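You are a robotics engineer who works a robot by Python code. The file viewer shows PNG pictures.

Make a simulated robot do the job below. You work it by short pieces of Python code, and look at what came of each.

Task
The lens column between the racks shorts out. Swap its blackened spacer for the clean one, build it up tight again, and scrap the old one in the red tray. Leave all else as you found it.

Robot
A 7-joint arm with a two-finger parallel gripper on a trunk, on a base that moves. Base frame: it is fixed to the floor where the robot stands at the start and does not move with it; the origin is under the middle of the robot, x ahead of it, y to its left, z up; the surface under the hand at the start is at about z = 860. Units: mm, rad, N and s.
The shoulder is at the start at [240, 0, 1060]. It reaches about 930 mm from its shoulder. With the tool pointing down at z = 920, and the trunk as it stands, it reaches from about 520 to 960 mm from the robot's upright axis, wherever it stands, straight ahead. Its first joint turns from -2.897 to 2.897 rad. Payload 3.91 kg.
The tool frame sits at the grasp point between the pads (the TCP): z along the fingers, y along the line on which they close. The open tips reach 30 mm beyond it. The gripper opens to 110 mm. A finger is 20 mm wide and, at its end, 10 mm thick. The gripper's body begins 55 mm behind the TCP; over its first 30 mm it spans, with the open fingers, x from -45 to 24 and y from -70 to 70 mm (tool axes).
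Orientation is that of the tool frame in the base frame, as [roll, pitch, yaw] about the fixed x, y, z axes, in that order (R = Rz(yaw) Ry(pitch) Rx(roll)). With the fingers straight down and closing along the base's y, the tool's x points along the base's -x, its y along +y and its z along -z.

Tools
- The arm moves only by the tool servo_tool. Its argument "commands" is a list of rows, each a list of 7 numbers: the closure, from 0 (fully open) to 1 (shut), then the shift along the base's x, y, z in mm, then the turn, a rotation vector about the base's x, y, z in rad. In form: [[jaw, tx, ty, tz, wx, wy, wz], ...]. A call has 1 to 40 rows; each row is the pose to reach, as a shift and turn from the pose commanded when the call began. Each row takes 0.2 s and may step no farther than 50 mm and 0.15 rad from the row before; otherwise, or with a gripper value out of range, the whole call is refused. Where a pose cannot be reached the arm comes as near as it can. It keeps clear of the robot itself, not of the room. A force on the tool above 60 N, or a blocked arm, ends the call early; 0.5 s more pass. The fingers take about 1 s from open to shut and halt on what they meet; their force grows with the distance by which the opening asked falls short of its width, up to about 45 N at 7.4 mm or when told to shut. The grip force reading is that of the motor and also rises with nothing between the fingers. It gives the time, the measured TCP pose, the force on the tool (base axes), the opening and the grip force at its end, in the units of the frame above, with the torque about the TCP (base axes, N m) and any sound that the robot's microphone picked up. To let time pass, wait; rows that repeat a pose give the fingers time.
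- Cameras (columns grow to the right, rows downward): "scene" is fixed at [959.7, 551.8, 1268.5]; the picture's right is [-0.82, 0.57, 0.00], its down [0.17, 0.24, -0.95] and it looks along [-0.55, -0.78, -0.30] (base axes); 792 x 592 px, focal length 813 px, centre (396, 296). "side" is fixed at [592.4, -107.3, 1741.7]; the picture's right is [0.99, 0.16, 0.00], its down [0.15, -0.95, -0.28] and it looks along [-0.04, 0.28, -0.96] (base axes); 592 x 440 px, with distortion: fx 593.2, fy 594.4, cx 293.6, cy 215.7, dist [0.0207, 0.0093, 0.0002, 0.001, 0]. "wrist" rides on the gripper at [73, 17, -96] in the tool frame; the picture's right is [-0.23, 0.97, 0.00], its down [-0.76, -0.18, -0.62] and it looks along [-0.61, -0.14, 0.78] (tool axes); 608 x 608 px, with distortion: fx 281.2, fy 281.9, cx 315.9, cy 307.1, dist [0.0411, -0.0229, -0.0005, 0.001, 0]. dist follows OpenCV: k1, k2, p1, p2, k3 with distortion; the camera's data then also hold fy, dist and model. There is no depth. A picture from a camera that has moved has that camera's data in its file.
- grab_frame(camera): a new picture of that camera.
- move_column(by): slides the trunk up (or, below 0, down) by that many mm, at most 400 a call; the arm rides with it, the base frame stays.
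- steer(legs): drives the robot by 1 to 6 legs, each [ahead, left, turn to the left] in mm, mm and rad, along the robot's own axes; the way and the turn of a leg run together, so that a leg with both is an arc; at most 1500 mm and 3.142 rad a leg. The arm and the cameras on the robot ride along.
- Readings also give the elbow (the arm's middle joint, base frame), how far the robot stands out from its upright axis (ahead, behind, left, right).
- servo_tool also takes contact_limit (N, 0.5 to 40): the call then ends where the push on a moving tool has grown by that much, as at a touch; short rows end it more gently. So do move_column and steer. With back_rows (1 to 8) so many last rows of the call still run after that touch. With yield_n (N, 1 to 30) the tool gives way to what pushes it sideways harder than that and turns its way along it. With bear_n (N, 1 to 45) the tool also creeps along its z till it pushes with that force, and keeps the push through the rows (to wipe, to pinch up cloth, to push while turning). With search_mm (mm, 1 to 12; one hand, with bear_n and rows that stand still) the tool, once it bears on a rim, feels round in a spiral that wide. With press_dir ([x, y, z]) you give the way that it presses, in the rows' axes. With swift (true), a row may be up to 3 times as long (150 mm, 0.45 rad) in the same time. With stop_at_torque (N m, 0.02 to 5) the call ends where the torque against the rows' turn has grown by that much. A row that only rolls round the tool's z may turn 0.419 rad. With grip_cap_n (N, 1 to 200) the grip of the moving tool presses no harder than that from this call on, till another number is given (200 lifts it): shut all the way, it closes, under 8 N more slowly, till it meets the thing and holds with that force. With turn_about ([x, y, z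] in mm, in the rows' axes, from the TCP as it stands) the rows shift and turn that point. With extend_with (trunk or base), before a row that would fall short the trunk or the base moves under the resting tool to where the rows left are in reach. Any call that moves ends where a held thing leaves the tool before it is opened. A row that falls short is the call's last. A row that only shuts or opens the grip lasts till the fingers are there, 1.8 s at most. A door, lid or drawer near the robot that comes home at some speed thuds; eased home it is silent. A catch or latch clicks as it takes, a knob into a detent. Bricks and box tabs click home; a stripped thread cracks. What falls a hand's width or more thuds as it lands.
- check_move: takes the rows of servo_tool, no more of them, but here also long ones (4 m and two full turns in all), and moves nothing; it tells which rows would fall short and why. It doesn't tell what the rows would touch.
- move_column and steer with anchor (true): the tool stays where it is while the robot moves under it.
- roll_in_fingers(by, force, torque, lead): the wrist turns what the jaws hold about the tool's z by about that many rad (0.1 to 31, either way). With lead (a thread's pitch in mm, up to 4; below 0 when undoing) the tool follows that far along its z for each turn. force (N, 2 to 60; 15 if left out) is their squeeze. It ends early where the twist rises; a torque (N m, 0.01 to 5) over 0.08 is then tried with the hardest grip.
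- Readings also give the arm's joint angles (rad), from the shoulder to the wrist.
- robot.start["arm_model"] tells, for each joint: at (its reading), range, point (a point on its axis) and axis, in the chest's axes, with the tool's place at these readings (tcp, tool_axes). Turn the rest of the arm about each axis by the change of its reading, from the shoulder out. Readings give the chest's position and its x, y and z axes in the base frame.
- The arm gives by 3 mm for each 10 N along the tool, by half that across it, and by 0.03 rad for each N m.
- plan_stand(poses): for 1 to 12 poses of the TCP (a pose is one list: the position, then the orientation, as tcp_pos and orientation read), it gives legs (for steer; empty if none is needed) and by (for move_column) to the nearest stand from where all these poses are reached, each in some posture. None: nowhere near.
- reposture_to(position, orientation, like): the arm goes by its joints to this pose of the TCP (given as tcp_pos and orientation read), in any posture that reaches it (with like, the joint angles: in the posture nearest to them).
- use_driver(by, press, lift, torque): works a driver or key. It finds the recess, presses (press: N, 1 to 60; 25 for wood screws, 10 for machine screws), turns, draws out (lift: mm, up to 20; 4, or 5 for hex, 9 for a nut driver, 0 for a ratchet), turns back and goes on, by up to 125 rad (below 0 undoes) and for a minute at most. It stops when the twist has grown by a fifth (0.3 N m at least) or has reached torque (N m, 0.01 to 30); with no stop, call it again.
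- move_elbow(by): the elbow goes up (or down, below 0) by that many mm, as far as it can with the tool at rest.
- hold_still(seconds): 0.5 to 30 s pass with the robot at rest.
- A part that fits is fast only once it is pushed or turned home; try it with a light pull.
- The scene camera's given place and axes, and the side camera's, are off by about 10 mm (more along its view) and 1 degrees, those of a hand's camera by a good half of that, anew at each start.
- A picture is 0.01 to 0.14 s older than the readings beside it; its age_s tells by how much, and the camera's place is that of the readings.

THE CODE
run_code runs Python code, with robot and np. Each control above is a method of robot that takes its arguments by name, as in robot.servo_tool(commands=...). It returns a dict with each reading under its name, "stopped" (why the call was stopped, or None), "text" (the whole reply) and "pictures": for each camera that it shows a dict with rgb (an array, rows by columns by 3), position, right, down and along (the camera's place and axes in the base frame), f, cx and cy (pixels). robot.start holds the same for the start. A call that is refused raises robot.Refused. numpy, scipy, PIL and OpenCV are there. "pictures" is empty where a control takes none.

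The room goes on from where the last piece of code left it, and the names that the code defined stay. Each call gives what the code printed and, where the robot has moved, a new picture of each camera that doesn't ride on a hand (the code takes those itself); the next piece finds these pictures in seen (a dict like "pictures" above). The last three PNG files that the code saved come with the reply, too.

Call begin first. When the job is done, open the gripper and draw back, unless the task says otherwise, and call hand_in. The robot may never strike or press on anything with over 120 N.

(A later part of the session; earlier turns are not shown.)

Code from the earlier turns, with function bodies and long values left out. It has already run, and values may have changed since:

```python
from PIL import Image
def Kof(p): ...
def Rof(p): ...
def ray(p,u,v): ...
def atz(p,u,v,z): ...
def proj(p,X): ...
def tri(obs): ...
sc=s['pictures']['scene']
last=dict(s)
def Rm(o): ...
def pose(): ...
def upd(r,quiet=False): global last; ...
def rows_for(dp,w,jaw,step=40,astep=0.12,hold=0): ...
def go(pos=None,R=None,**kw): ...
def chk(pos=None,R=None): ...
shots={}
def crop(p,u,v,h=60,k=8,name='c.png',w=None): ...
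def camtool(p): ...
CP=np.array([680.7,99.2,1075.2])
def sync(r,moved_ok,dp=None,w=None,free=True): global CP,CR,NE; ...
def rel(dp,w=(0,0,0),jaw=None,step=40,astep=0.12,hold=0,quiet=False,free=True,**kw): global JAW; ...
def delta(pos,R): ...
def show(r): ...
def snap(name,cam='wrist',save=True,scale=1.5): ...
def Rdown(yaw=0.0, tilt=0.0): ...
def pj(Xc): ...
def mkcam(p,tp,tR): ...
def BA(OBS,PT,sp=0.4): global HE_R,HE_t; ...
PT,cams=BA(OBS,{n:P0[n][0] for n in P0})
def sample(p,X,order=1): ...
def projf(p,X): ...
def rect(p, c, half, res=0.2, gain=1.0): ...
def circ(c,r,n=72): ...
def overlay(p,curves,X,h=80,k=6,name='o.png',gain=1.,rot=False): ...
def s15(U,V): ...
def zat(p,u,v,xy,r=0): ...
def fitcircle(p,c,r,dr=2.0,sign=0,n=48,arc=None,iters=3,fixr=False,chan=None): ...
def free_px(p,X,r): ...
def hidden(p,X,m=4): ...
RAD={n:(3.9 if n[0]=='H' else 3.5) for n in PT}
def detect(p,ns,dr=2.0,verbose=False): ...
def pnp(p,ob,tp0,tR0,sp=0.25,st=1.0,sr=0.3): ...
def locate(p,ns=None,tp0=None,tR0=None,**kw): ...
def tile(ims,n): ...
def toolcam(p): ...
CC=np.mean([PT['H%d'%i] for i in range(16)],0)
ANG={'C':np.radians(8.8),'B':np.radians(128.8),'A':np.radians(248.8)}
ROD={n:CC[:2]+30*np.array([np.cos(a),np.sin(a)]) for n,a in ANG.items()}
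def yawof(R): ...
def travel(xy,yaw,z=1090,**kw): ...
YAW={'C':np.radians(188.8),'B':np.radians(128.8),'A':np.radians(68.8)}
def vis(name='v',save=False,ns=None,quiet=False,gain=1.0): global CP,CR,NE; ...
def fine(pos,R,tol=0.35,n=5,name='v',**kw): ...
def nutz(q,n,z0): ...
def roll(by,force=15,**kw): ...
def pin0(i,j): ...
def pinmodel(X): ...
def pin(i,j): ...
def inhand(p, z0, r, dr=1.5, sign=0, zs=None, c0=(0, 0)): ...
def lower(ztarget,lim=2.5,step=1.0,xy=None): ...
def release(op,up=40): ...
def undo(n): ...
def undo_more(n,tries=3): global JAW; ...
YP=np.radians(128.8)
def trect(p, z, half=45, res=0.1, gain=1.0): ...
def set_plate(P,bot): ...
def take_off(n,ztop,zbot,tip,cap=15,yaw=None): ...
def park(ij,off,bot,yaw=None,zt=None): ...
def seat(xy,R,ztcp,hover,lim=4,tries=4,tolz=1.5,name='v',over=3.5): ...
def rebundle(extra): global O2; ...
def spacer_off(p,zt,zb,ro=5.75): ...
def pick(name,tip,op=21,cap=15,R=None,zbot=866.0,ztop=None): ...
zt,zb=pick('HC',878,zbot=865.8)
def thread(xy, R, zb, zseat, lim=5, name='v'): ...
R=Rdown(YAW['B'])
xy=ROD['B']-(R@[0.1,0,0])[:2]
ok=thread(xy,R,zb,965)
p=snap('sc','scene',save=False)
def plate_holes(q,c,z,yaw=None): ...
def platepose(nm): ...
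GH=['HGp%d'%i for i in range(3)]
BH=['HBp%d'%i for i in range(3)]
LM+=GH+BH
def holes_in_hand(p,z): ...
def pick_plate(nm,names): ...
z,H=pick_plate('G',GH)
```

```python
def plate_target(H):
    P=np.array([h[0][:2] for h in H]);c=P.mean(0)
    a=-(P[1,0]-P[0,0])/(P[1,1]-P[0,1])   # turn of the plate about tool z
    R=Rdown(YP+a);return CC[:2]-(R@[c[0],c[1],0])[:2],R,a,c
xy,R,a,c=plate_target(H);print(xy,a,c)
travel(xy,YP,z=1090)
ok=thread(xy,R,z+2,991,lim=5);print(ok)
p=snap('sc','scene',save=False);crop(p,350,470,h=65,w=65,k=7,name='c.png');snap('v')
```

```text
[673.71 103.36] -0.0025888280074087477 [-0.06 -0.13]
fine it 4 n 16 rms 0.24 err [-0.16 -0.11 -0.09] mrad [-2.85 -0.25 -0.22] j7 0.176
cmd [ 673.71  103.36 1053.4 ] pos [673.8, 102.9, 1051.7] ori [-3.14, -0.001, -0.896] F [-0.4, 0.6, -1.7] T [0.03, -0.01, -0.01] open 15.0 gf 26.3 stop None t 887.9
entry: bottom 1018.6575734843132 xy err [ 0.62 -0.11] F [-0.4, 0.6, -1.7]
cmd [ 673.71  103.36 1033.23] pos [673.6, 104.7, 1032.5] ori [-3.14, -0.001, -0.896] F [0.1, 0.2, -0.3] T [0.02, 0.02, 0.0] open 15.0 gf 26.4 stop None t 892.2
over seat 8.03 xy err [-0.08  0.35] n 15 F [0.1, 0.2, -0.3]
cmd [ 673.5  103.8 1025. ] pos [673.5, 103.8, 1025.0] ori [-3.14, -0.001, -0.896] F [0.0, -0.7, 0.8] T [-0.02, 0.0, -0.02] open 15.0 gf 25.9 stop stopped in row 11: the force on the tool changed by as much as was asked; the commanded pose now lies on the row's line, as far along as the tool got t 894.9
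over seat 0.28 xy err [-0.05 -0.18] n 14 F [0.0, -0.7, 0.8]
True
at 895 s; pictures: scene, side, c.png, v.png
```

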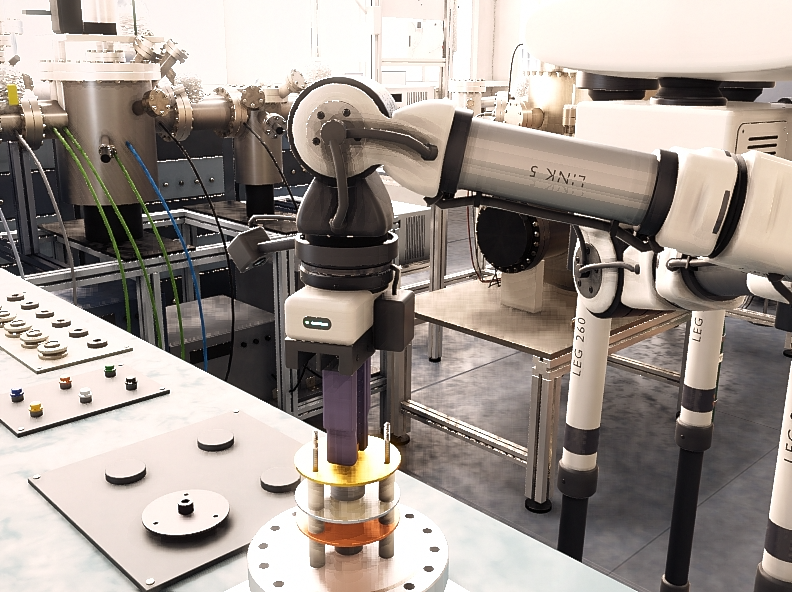

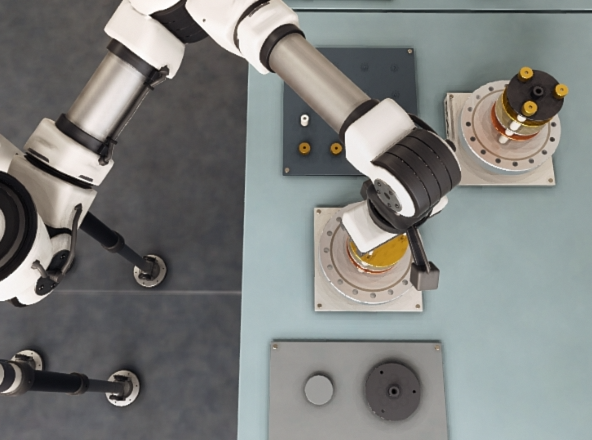

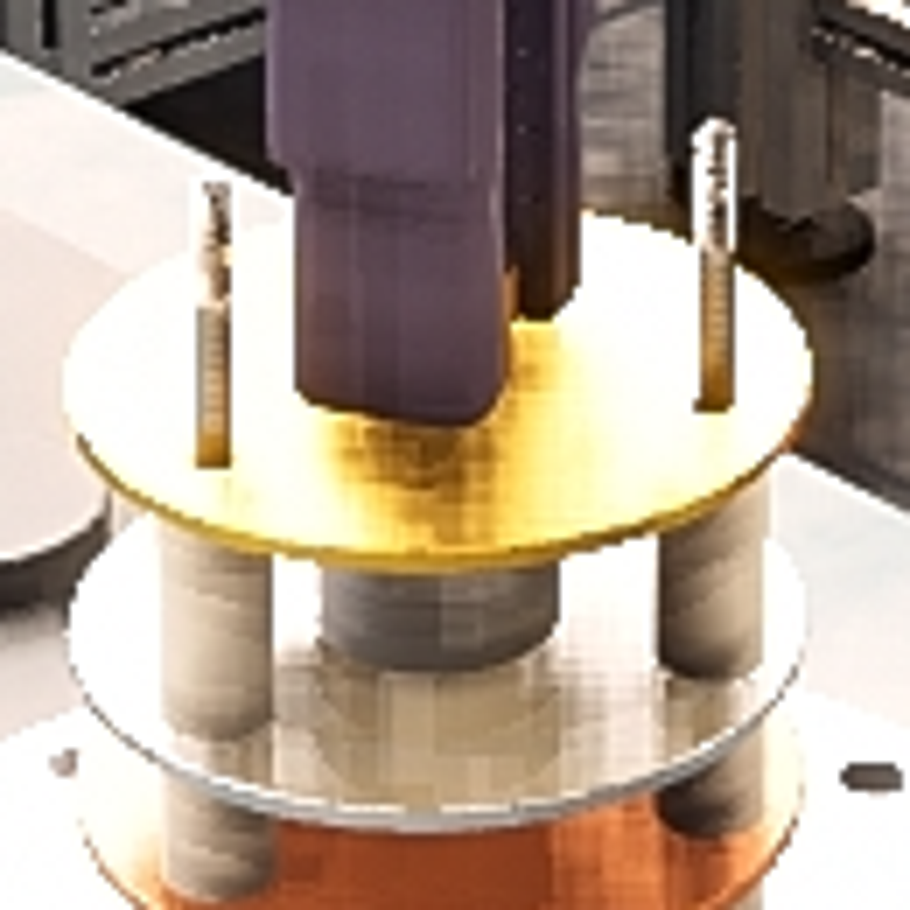

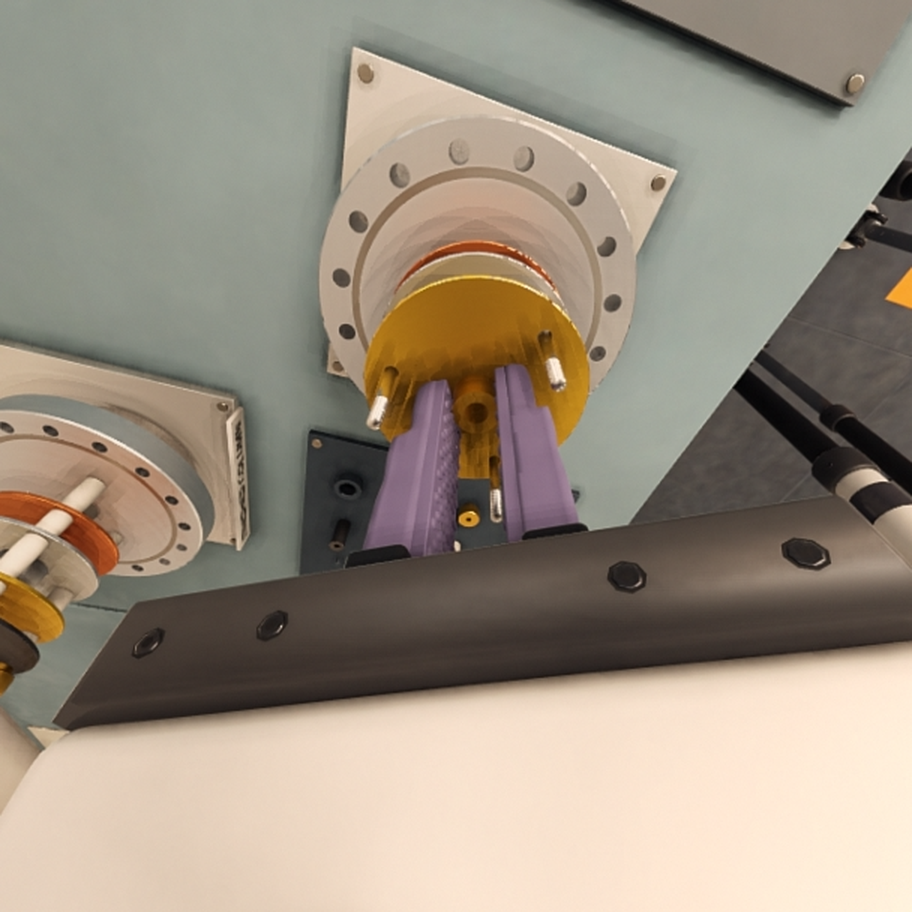

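```python
release(23,50);print(last['elbow'],last['joint angles'])
go([CP[0],CP[1],1090],None,quiet=True);print(last['elbow'])
def elbow_up(zmin=1190):
    if last['elbow'][2]<zmin-15:
        r=robot.move_elbow(by=float(zmin-last['elbow'][2]));upd(r,True);print('elbow',r['elbow'],r['stopped'],r['tcp_pos'],CP)
elbow_up()
def put_short(name,n):
    zt,zb=pick(name,870,zbot=865.7)
    p=snap('v',save=False);o=spacer_off(p,zt,zb);a=inhand(p,zt,2.35,dr=1.2,sign=1);print(zt,zb,o,a)
    assert 10<last['opening']<12.5 and abs(o[0]-o[1])<0.8
    R=Rdown(YAW[n]);xy=ROD[n]-(R@[np.mean(o),0,0])[:2]
    travel(xy,YAW[n],z=1090)
    ok=thread(xy,R,zb,993)
    if ok: release(21,45)
    return ok
ok=put_short('HS0','B');print(ok,last['elbow'])
p=snap('sc','scene',save=False);crop(p,350,460,h=65,w=65,k=7,name='c.png')
```

```text
[389.4, 305.7, 1178.1] [-1.208, 1.887, 1.215, 1.813, 1.168, 1.817, 0.183]
[393.3, 303.0, 1184.1]
fine it 1 n 9 rms 0.11 err [0.58 0.77 0.32] mrad [-1.76 -1.71 -0.94] j7 1.201
fine it 3 n 8 rms 0.10 err [0.   0.45 0.3 ] mrad [ 5.14  6.01 -0.78] j7 1.194
cmd [545.53 311.81 900.15] pos [546.1, 311.8, 899.5] ori [3.136, 0.007, -1.418] F [0.1, -0.3, 0.4] T [0.01, -0.01, 0.01] open 10.7 gf 12.6 stop None t 909.2
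vis n=7 rms 0.09 tp [545.63 312.02 900.04] d [ 0.1   0.2  -0.11] dR(mrad) [ 2.13  2.3  -0.62]
cmd [545.58 311.91 944.09] pos [544.1, 311.2, 943.7] ori [3.136, 0.007, -1.418] F [0.8, 1.3, 0.1] T [0.01, -0.05, -0.01] open 10.7 gf 12.3 stop None t 912.5
18.42243690633461 34.335089297431864 [np.float64(0.3999999999999897), np.float64(0.04999999999999094)] (array([ 0.55,  0.09, 18.42]), np.float64(2.4154871297507854), np.float64(0.9791666666666666))
fine it 5 n 11 rms 0.08 err [-0.34 -0.19  0.39] mrad [ 0.57  1.25 -2.99] j7 0.267
cmd [ 654.84  127.04 1053.34] pos [653.8, 126.9, 1053.1] ori [3.141, 0.0, -0.898] F [-0.2, -0.3, -0.2] T [0.0, 0.01, 0.0] open 10.7 gf 12.9 stop None t 921.8
entry: bottom 1018.4518820299669 xy err [-0.07 -0.05] F [-0.2, -0.3, -0.2]
cmd [ 654.84  127.04 1033.06] pos [655.3, 126.7, 1032.4] ori [3.141, 0.0, -0.898] F [-0.5, 0.1, 0.2] T [0.01, 0.05, 0.03] open 10.7 gf 12.1 stop None t 926.1
over seat 5.79 xy err [ 0.27 -0.06] n 11 F [-0.5, 0.1, 0.2]
cmd [ 655.3  128.5 1027.7] pos [655.3, 128.5, 1027.7] ori [3.141, 0.0, -0.898] F [-0.6, 0.1, 0.8] T [0.0, 0.02, -0.01] open 10.7 gf 11.9 stop stopped in row 9: the force on the tool changed by as much as was asked; the commanded pose now lies on the row's line, as far along as the tool got t 928.5
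over seat 0.45 xy err [ 0.47 -0.24] n 11 F [-0.6, 0.1, 0.8]
True [351.1, 306.6, 1209.6]
at 932 s; pictures: scene, side, c.png
```

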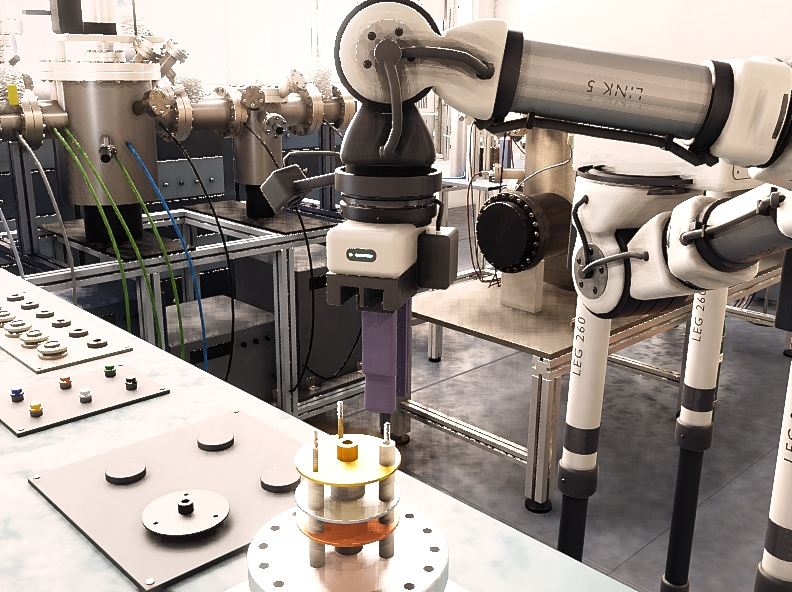

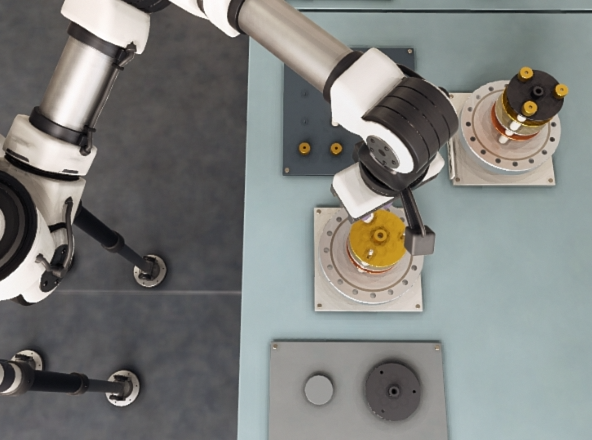

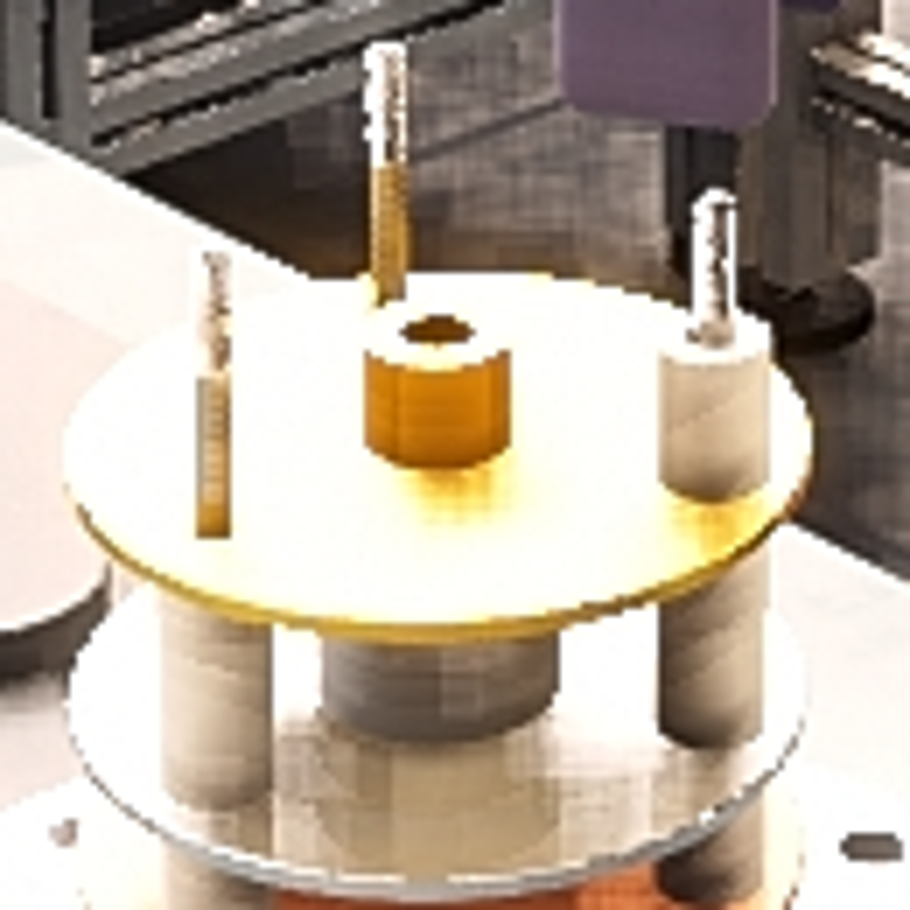

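```python
ok=put_short('HS1','A');print(ok)
if ok: ok=put_short('HS2','C');print(ok)
p=snap('sc','scene',save=False);crop(p,350,460,h=65,w=65,k=7,name='c.png');snap('v')
```

```text
fine it 1 n 8 rms 0.08 err [-0.34  0.73 -0.4 ] mrad [ 0.61  0.85 -0.04] j7 1.216
fine it 3 n 7 rms 0.10 err [ 0.08  1.03 -0.03] mrad [-0.15  0.76  0.02] j7 1.211
cmd [595.24 319.83 899.99] pos [595.7, 320.7, 898.9] ori [-3.142, 0.002, -1.417] F [0.2, -0.2, 0.1] T [-0.01, -0.02, -0.01] open 10.4 gf 14.9 stop None t 942.9
vis n=6 rms 0.12 tp [595.35 320.22 899.85] d [ 0.11  0.39 -0.14] dR(mrad) [-1.6  -1.91 -0.02]
cmd [595.29 320.03 943.92] pos [593.6, 320.0, 944.6] ori [-3.14, 0.002, -1.416] F [-0.2, -0.1, 0.5] T [0.0, -0.02, 0.03] open 10.4 gf 14.5 stop None t 946.5
18.246961177394383 34.147070917912515 [np.float64(1.0499999999999874), np.float64(0.5499999999999892)] (array([ 1.19, -0.01, 18.25]), np.float64(2.361395686365028), np.float64(1.0))
fine it 1 n 20 rms 0.16 err [ 0.16  0.11 -0.04] mrad [2.15 3.98 1.37] j7 1.183
cmd [ 665.    77.4 1057.3] pos [665.0, 77.4, 1057.3] ori [3.137, -0.003, -1.941] F [0.1, 0.2, 1.5] T [0.01, -0.01, 0.0] open 10.4 gf 14.2 stop stopped in row 12: the force on the tool changed by as much as was asked; the commanded pose now lies on the row's line, as far along as the tool got t 954.1
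entry: bottom 1023.1736615724174 xy err [0.44 0.49] F [0.1, 0.2, 1.5]
fine it 1 n 21 rms 0.18 err [0.01 0.25 0.14] mrad [-3.59 -2.31  1.41] j7 1.182
cmd [ 663.22   76.26 1053.15] pos [663.2, 76.5, 1054.0] ori [-3.137, -0.003, -1.94] F [-0.6, 0.2, 0.7] T [0.03, 0.01, 0.0] open 10.4 gf 14.5 stop None t 958.7
entry: bottom 1019.4503518466067 xy err [-0.77 -0.21] F [-0.6, 0.2, 0.7]
cmd [ 663.22   76.26 1033.37] pos [664.1, 76.8, 1033.3] ori [-3.137, -0.005, -1.94] F [-0.1, 0.2, -0.1] T [-0.01, 0.0, -0.03] open 10.4 gf 14.8 stop None t 963.1
over seat 5.71 xy err [-0.24  0.46] n 20 F [-0.1, 0.2, -0.1]
cmd [ 663.    76.9 1027.2] pos [663.0, 76.9, 1027.2] ori [-3.137, -0.005, -1.94] F [0.4, 0.6, 0.1] T [0.0, 0.01, -0.03] open 10.4 gf 14.8 stop stopped in row 9: the force on the tool changed by as much as was asked; the commanded pose now lies on the row's line, as far along as the tool got t 965.7
over seat -0.14 xy err [-0.35  0.13] n 20 F [0.4, 0.6, 0.1]
True
fine it 1 n 7 rms 0.08 err [-0.18  0.24 -0.58] mrad [-3.08  3.06 -0.42] j7 1.244
fine it 3 n 7 rms 0.11 err [-0.98 -0.04  0.13] mrad [ 3.97 -0.93  0.13] j7 1.232
cmd [644.27 325.85 900.06] pos [644.0, 326.1, 899.0] ori [-3.141, 0.005, -1.419] F [0.5, -0.6, -0.3] T [-0.02, 0.01, 0.0] open 11.1 gf 16.0 stop None t 980.0
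vis n=6 rms 0.13 tp [643.91 325.82 900.13] d [-0.36 -0.02  0.07] dR(mrad) [-0.91 -2.28 -0.74]
cmd [644.09 325.83 944.1 ] pos [644.8, 325.0, 944.9] ori [-3.141, 0.005, -1.419] F [0.7, -0.1, 1.3] T [0.02, 0.02, 0.01] open 11.1 gf 14.9 stop None t 983.3
18.356467629477265 34.42858345389209 [np.float64(-0.800000000000006), np.float64(-1.1500000000000048)] (array([-0.44, -0.03, 18.36]), np.float64(2.3410593965708926), np.float64(1.0))
fine it 5 n 24 rms 0.24 err [ 0.33  0.15 -0.77] mrad [-7.05 -2.29  4.47] j7 -0.775
cmd [ 704.39  108.22 1053.43] pos [704.8, 108.9, 1053.3] ori [3.131, 0.0, 0.158] F [0.1, -0.1, -0.5] T [-0.01, 0.01, -0.02] open 11.1 gf 15.4 stop None t 993.8
entry: bottom 1019.3629646450152 xy err [-0.36  0.38] F [0.1, -0.1, -0.5]
cmd [ 704.39  108.22 1033.61] pos [705.0, 107.8, 1035.2] ori [3.131, 0.003, 0.157] F [-3.7, -1.3, 1.3] T [-0.02, 0.12, 0.01] open 11.1 gf 15.6 stop None t 998.0
over seat 7.78 xy err [0.3  0.03] n 23 F [-3.7, -1.3, 1.3]
cmd [ 703.5  108.3 1027.3] pos [703.5, 108.3, 1027.3] ori [3.133, -0.001, 0.156] F [-0.3, 0.8, 0.4] T [0.02, 0.01, -0.03] open 11.1 gf 15.6 stop stopped in row 10: the force on the tool changed by as much as was asked; the commanded pose now lies on the row's line, as far along as the tool got t 1000.5
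over seat -0.13 xy err [-0.11  0.15] n 24 F [-0.3, 0.8, 0.4]
True
at 1004 s; pictures: scene, side, c.png, v.png
```

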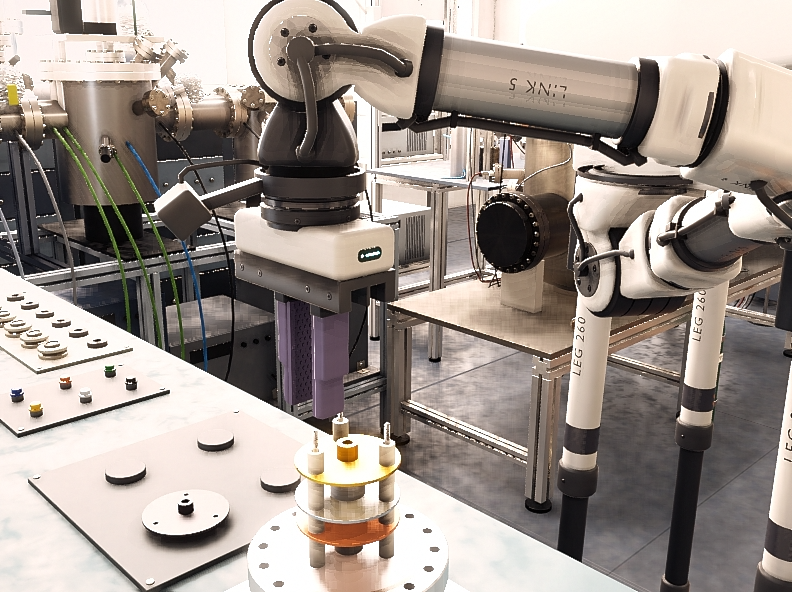

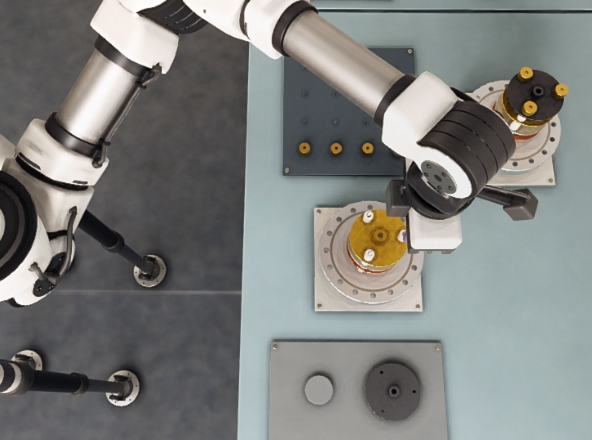

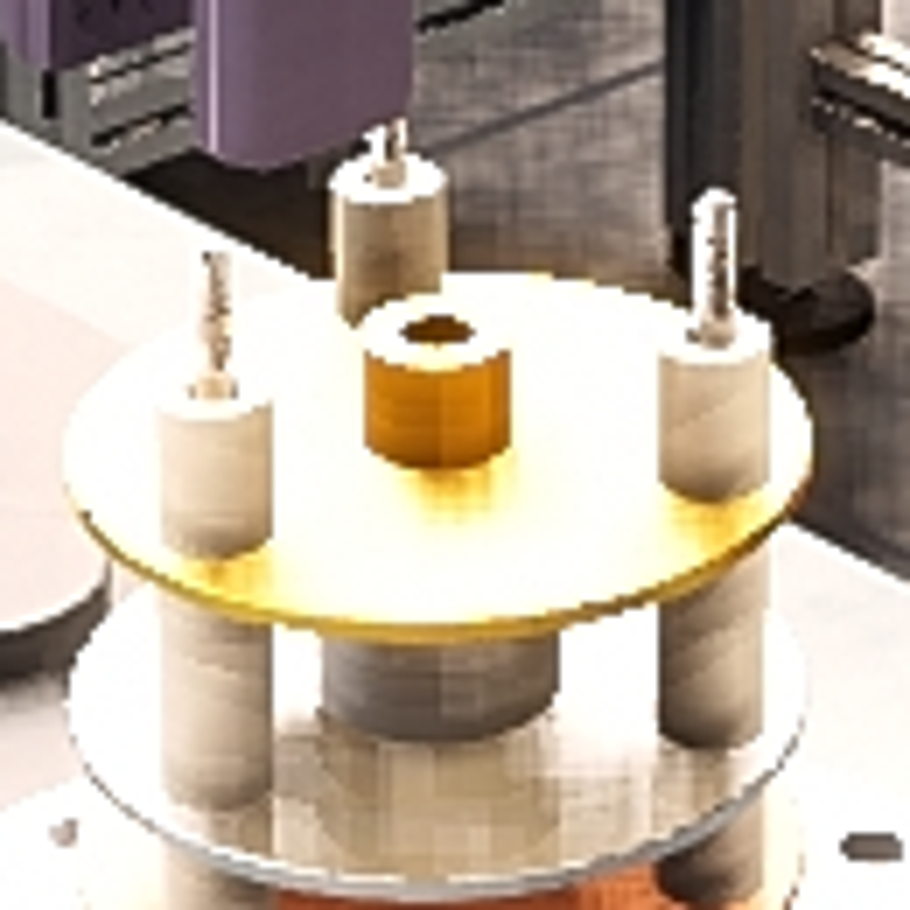

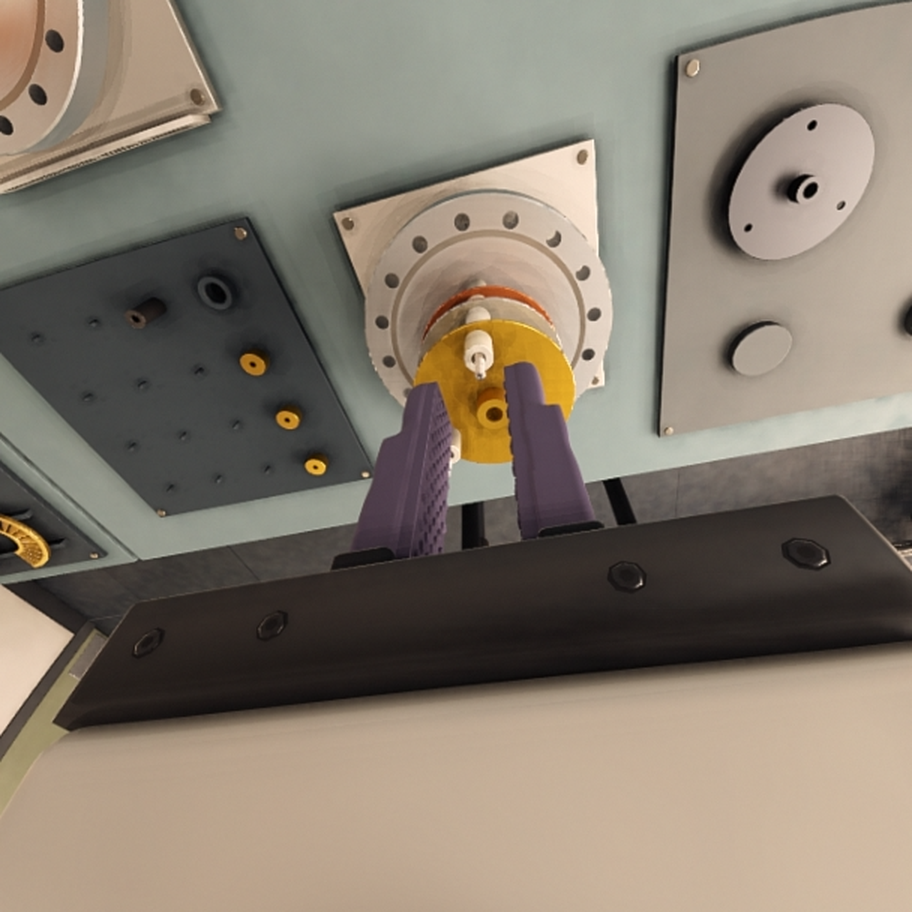

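```python
LM.append('P1')
z,H=pick_plate('B',BH)
Image.fromarray(trect(shots['pl'],z,gain=2)).save('r.png')
```

```text
fine it 1 n 5 rms 0.21 err [ 0.75 -0.26 -0.23] mrad [-2.29 -1.86  1.33] j7 -0.154
fine it 4 n 5 rms 0.17 err [ 0.15  0.47 -0.49] mrad [ 1.09  3.31 -1.03] j7 -0.159
cmd [732.81 -82.83 907.75] pos [731.4, -82.8, 908.1] ori [3.141, 0.0, -0.899] F [0.4, 0.2, -0.6] T [0.01, 0.02, -0.03] open 13.3 gf 25.9 stop None t 1015.7
cmd [732.81 -82.83 939.75] pos [733.3, -84.0, 940.0] ori [3.141, 0.0, -0.899] F [1.1, -0.3, -1.0] T [-0.04, 0.0, -0.05] open 13.3 gf 25.8 stop None t 1018.0
31.705149023664944 [(array([ 15.11, -26.04,  31.71]), np.float64(2.763257216984611), np.float64(0.5416666666666666)), (array([14.09, 26.  , 31.71]), np.float64(1.8257589960748923), np.float64(0.6666666666666666)), (array([-30.73,  -0.48,  31.71]), np.float64(1.8461841901303007), np.float64(0.5833333333333334))]
at 1018 s; pictures: scene, side, pl.png, r.png
```

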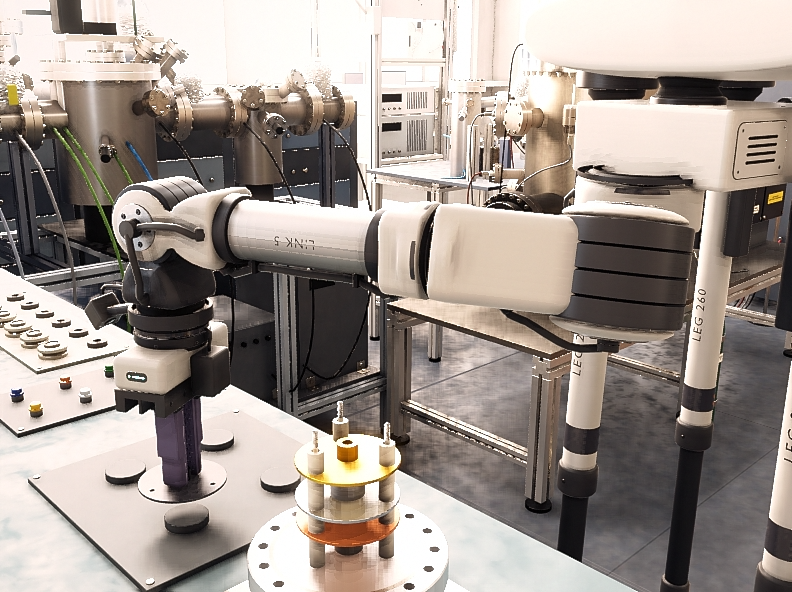

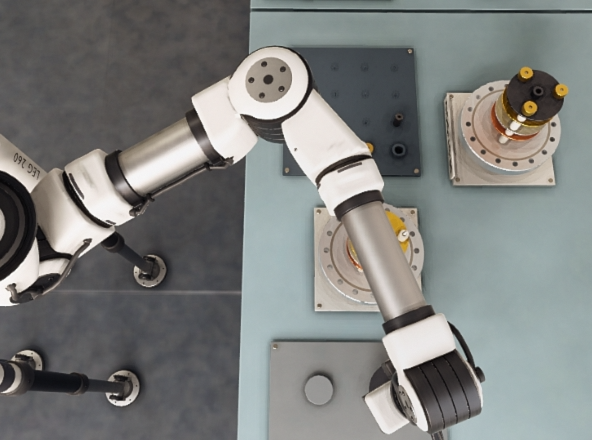

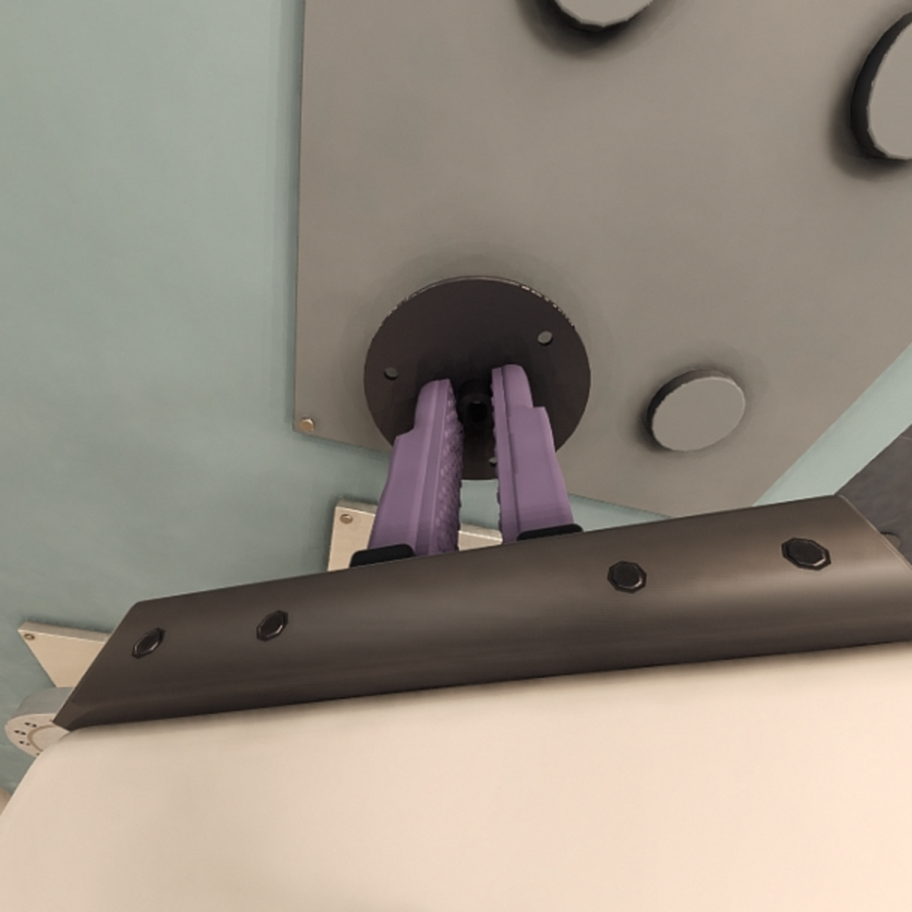

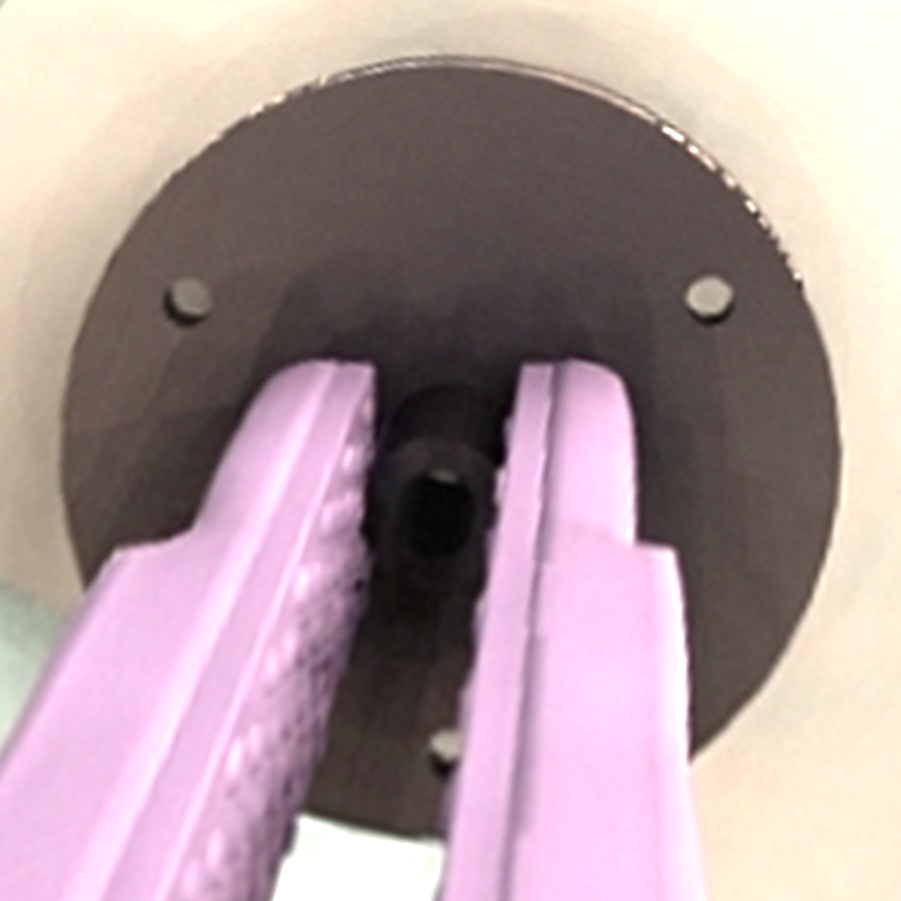

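```python
H=[(np.array([14.85,-26.2,z]),),(np.array([15.0,26.0,z]),),(np.array([-30.2,-0.1,z]),)]
xy,R,a,c=plate_target(H);print(xy,a,c,last['elbow'])
LM.append('P2')
travel(xy,YP,z=1090)
ok=thread(xy,R,z+2,1009,lim=5);print(ok)
if ok: release(24,30)
p=snap('sc','scene',save=False);crop(p,350,460,h=65,w=65,k=7,name='c.png');q=vis('v',save=True)
print(fitcircle(q,[*CC[:2],1021.3],7))
```

```text
[673.78 103.33] -0.002873563218390811 [-0.12 -0.1 ] [524.3, 210.4, 1136.1]
fine it 5 n 15 rms 0.12 err [ 0.4  -0.27 -0.38] mrad [-1.77  4.   -2.79] j7 0.176
cmd [ 674.8  102.6 1053.3] pos [674.8, 102.6, 1053.3] ori [3.138, 0.002, -0.902] F [-0.9, 1.3, -1.4] T [0.0, 0.04, 0.05] open 13.3 gf 26.3 stop stopped in row 12: the force on the tool changed by as much as was asked; the commanded pose now lies on the row's line, as far along as the tool got t 1027.4
entry: bottom 1019.9414501261394 xy err [ 0.19 -0.46] F [-0.9, 1.3, -1.4]
cmd [ 672.8  102.1 1042.8] pos [672.8, 102.1, 1042.8] ori [-3.141, 0.001, -0.901] F [0.0, -0.5, 0.3] T [-0.02, -0.02, 0.02] open 13.3 gf 25.6 stop stopped in row 14: the force on the tool changed by as much as was asked; the commanded pose now lies on the row's line, as far along as the tool got t 1031.1
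over seat 0.58 xy err [-0.31  0.05] n 15 F [0.0, -0.5, 0.3]
True
vis n=17 rms 0.24 tp [ 673.76  103.85 1072.92] d [ 0.29  0.47 -0.36] dR(mrad) [-0.33  1.31  0.66]
(array([ 673.44,  103.97, 1021.3 ]), np.float64(7.06094097972207), np.float64(0.9791666666666666))
at 1034 s; pictures: scene, side, c.png, v.png
```

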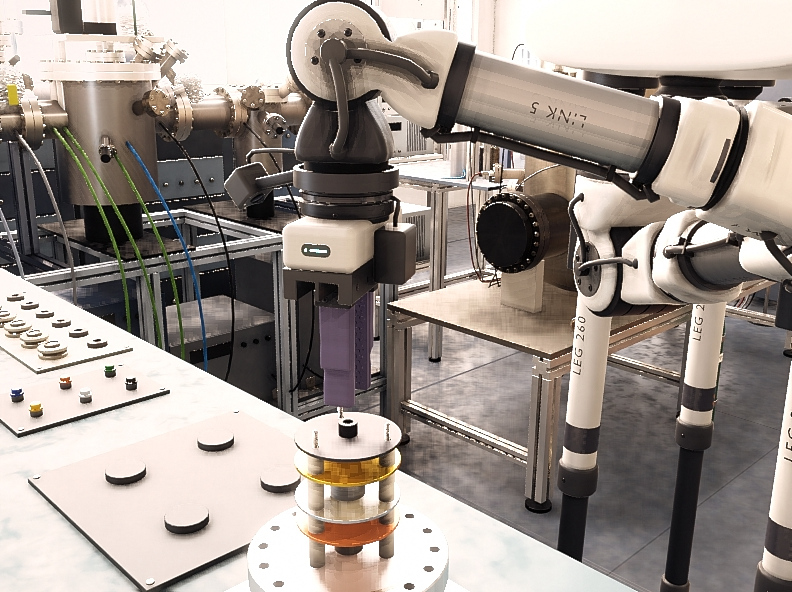

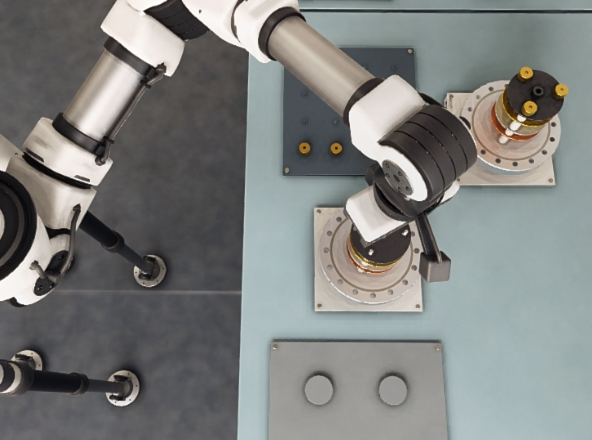

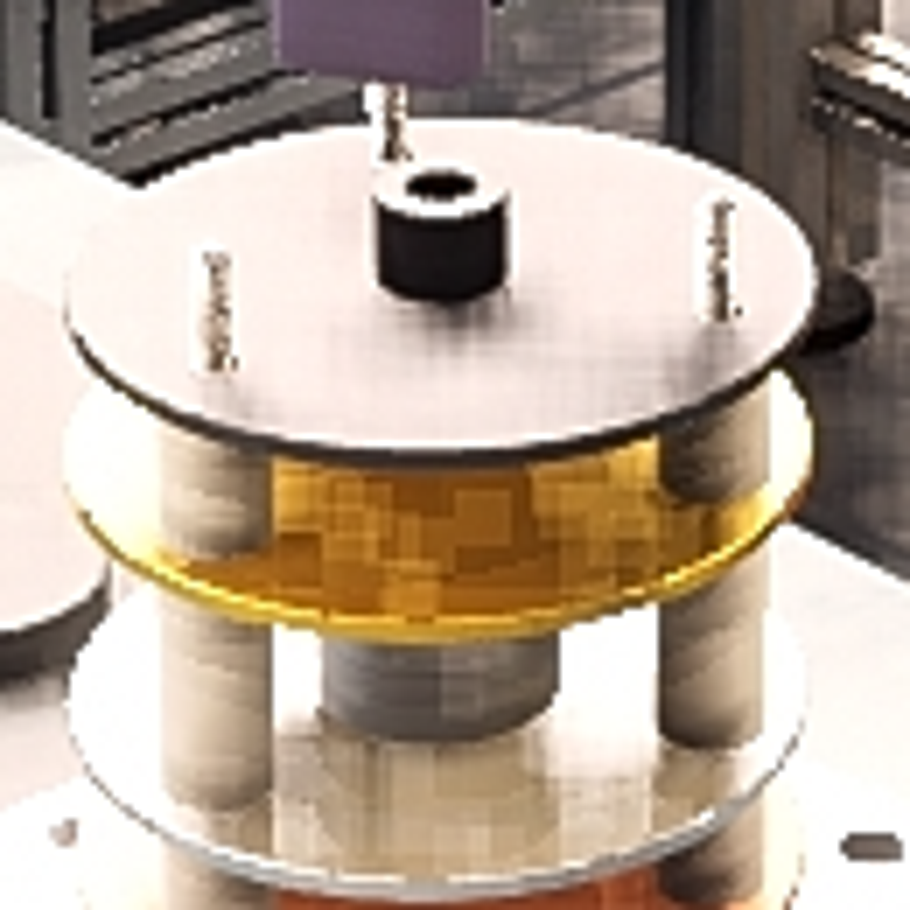

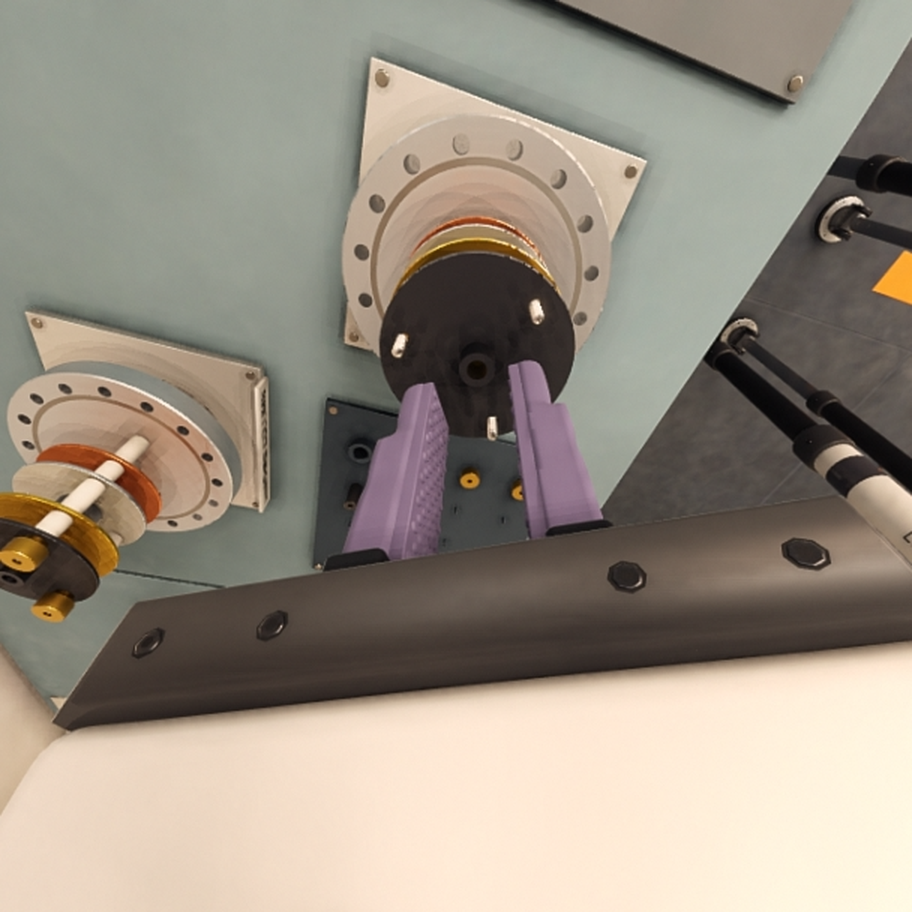

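```python
def cmp(p,name='c.png'):
    a=crop(sc,347,480,h=90,w=60,k=6,name=None);b=crop(p,347,480,h=90,w=60,k=6,name=None);tile([a,b],2).save(name)
    for nm,(v0,v1) in dict(black=(455,467),gold=(480,492),silver=(517,529),copper=(540,552)).items():
        A=sc['rgb'][v0-3:v1+3,335:360].astype(float);B=p['rgb'][v0-3:v1+3,335:360].astype(float)
        ga=np.abs(np.diff(A,axis=0)).sum(-1).mean(1);gb=np.abs(np.diff(B,axis=0)).sum(-1).mean(1)
        ss=np.arange(-3,3,0.05);x=np.arange(len(ga))
        c=[np.corrcoef(ga,np.interp(x+s_,x,gb))[0,1] for s_ in ss];print(nm,'shift px %.2f corr %.2f'%(ss[np.argmax(c)],max(c)))
cmp(shots['sc'])
```

```text
black shift px -1.60 corr 0.98
gold shift px -1.10 corr 0.97
silver shift px -0.45 corr 0.92
copper shift px -0.20 corr 0.93
at 1034 s; pictures: c.png
```

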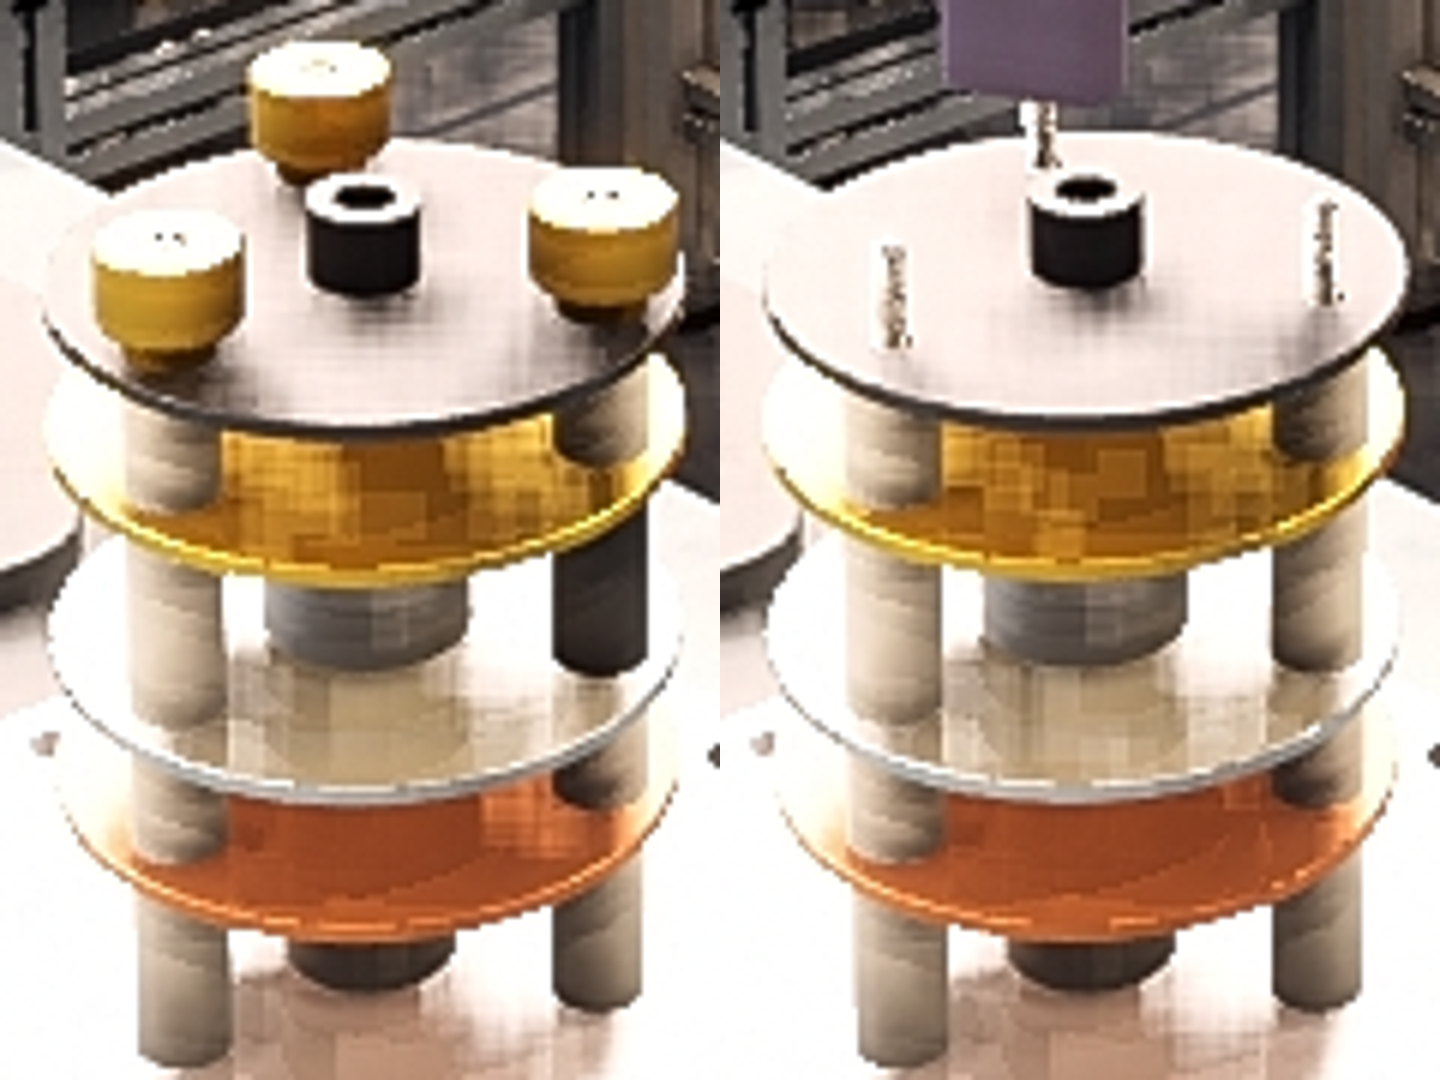

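```python
STK={'B':(5.1,-0.3),'C':(4.1,-0.3),'A':(5.1,0.4)}
def get_nut(name,n):
    zt,zb=pick(name,873.2,op=26,cap=18,zbot=PT[name][2]-14)
    p=snap('v',save=False);a=inhand(p,zt,2.2,dr=1.3,sign=1);print(zt,zb,a,last['opening'])
    assert a is not None and a[2]>0.8 and 15.5<last['opening']<18
    return zt,zb,a[0]
def set_nut(n,zb,off):
    yaw=STK[n][0];R=Rdown(yaw);xy=ROD[n]-(R@[off[0],off[1],0])[:2]
    travel(xy,yaw,z=1090)
    for k in range(4):
        fine([*xy,1027.5+zb],R,tol=0.25,n=7)
        r=lower(1019+zb,xy=xy,lim=5,step=0.7)
        q=vis('v',quiet=True,gain=0.5);print('entry: bottom',q['tp'][2]-zb,'xy err',q['tp'][:2]-xy,'F',r['contact_force'])
        if q['tp'][2]-zb<1021.5: break
        rel([0,0,4],step=2,quiet=True)
    else: return False
    r=lower(1011+zb,xy=xy,lim=4,step=0.6)
    q=vis('v',quiet=True,save=True);print('rest: bottom',q['tp'][2]-zb,'xy err',q['tp'][:2]-xy,'F',r['contact_force'],last['joint angles'])
    return True
zt,zb,off=get_nut('HN0','B')
ok=set_nut('B',zb,off)
p=snap('sc','scene',save=False);crop(p,360,440,h=45,w=55,k=9,name='c.png')
```

```text
fine it 1 n 7 rms 0.18 err [0.51 0.12 0.37] mrad [-0.47 -0.8   4.31] j7 1.049
fine it 3 n 5 rms 0.06 err [0.07 0.44 0.68] mrad [1.05 0.47 2.62] j7 1.047
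cmd [552.83 262.26 903.54] pos [551.9, 261.6, 903.9] ori [3.139, 0.001, -1.414] F [-0.1, 0.5, 0.6] T [-0.01, 0.0, 0.04] open 16.6 gf 17.7 stop None t 1044.3
vis n=4 rms 0.05 tp [552.88 262.41 903.97] d [0.04 0.15 0.44] dR(mrad) [0.33 1.05 1.59]
cmd [552.85 262.34 947.76] pos [553.5, 263.2, 947.9] ori [3.139, 0.001, -1.414] F [-0.5, 0.1, 0.0] T [-0.05, -0.01, 0.02] open 16.6 gf 17.1 stop None t 1047.8
23.64495174637557 37.64495174637557 (array([ 0.27, -0.06, 23.64]), np.float64(2.242051358254755), np.float64(1.0)) 16.6
fine it 6 n 13 rms 0.07 err [-0.33 -0.48  0.33] mrad [-0.35 -2.67 -0.56] j7 -2.587
cmd [ 655.14  126.64 1056.64] pos [654.8, 126.2, 1056.3] ori [3.138, 0.001, 1.96] F [1.4, -0.9, -0.1] T [-0.02, -0.03, 0.04] open 16.6 gf 17.4 stop None t 1063.1
entry: bottom 1019.1691028929455 xy err [-0.64  0.14] F [1.4, -0.9, -0.1]
cmd [ 655.7  127.1 1053. ] pos [655.7, 127.1, 1053.0] ori [3.14, -0.001, 1.96] F [0.3, 0.3, -0.2] T [-0.03, 0.01, 0.0] open 16.6 gf 18.0 stop stopped in row 13: the force on the tool changed by as much as was asked; the commanded pose now lies on the row's line, as far along as the tool got t 1066.3
rest: bottom 1014.2940551529651 xy err [-0.16  0.31] F [0.3, 0.3, -0.2] [-1.339, 1.965, 1.306, 1.894, 1.112, 1.676, -2.59]
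at 1066 s; pictures: scene, side, v.png, c.png
```

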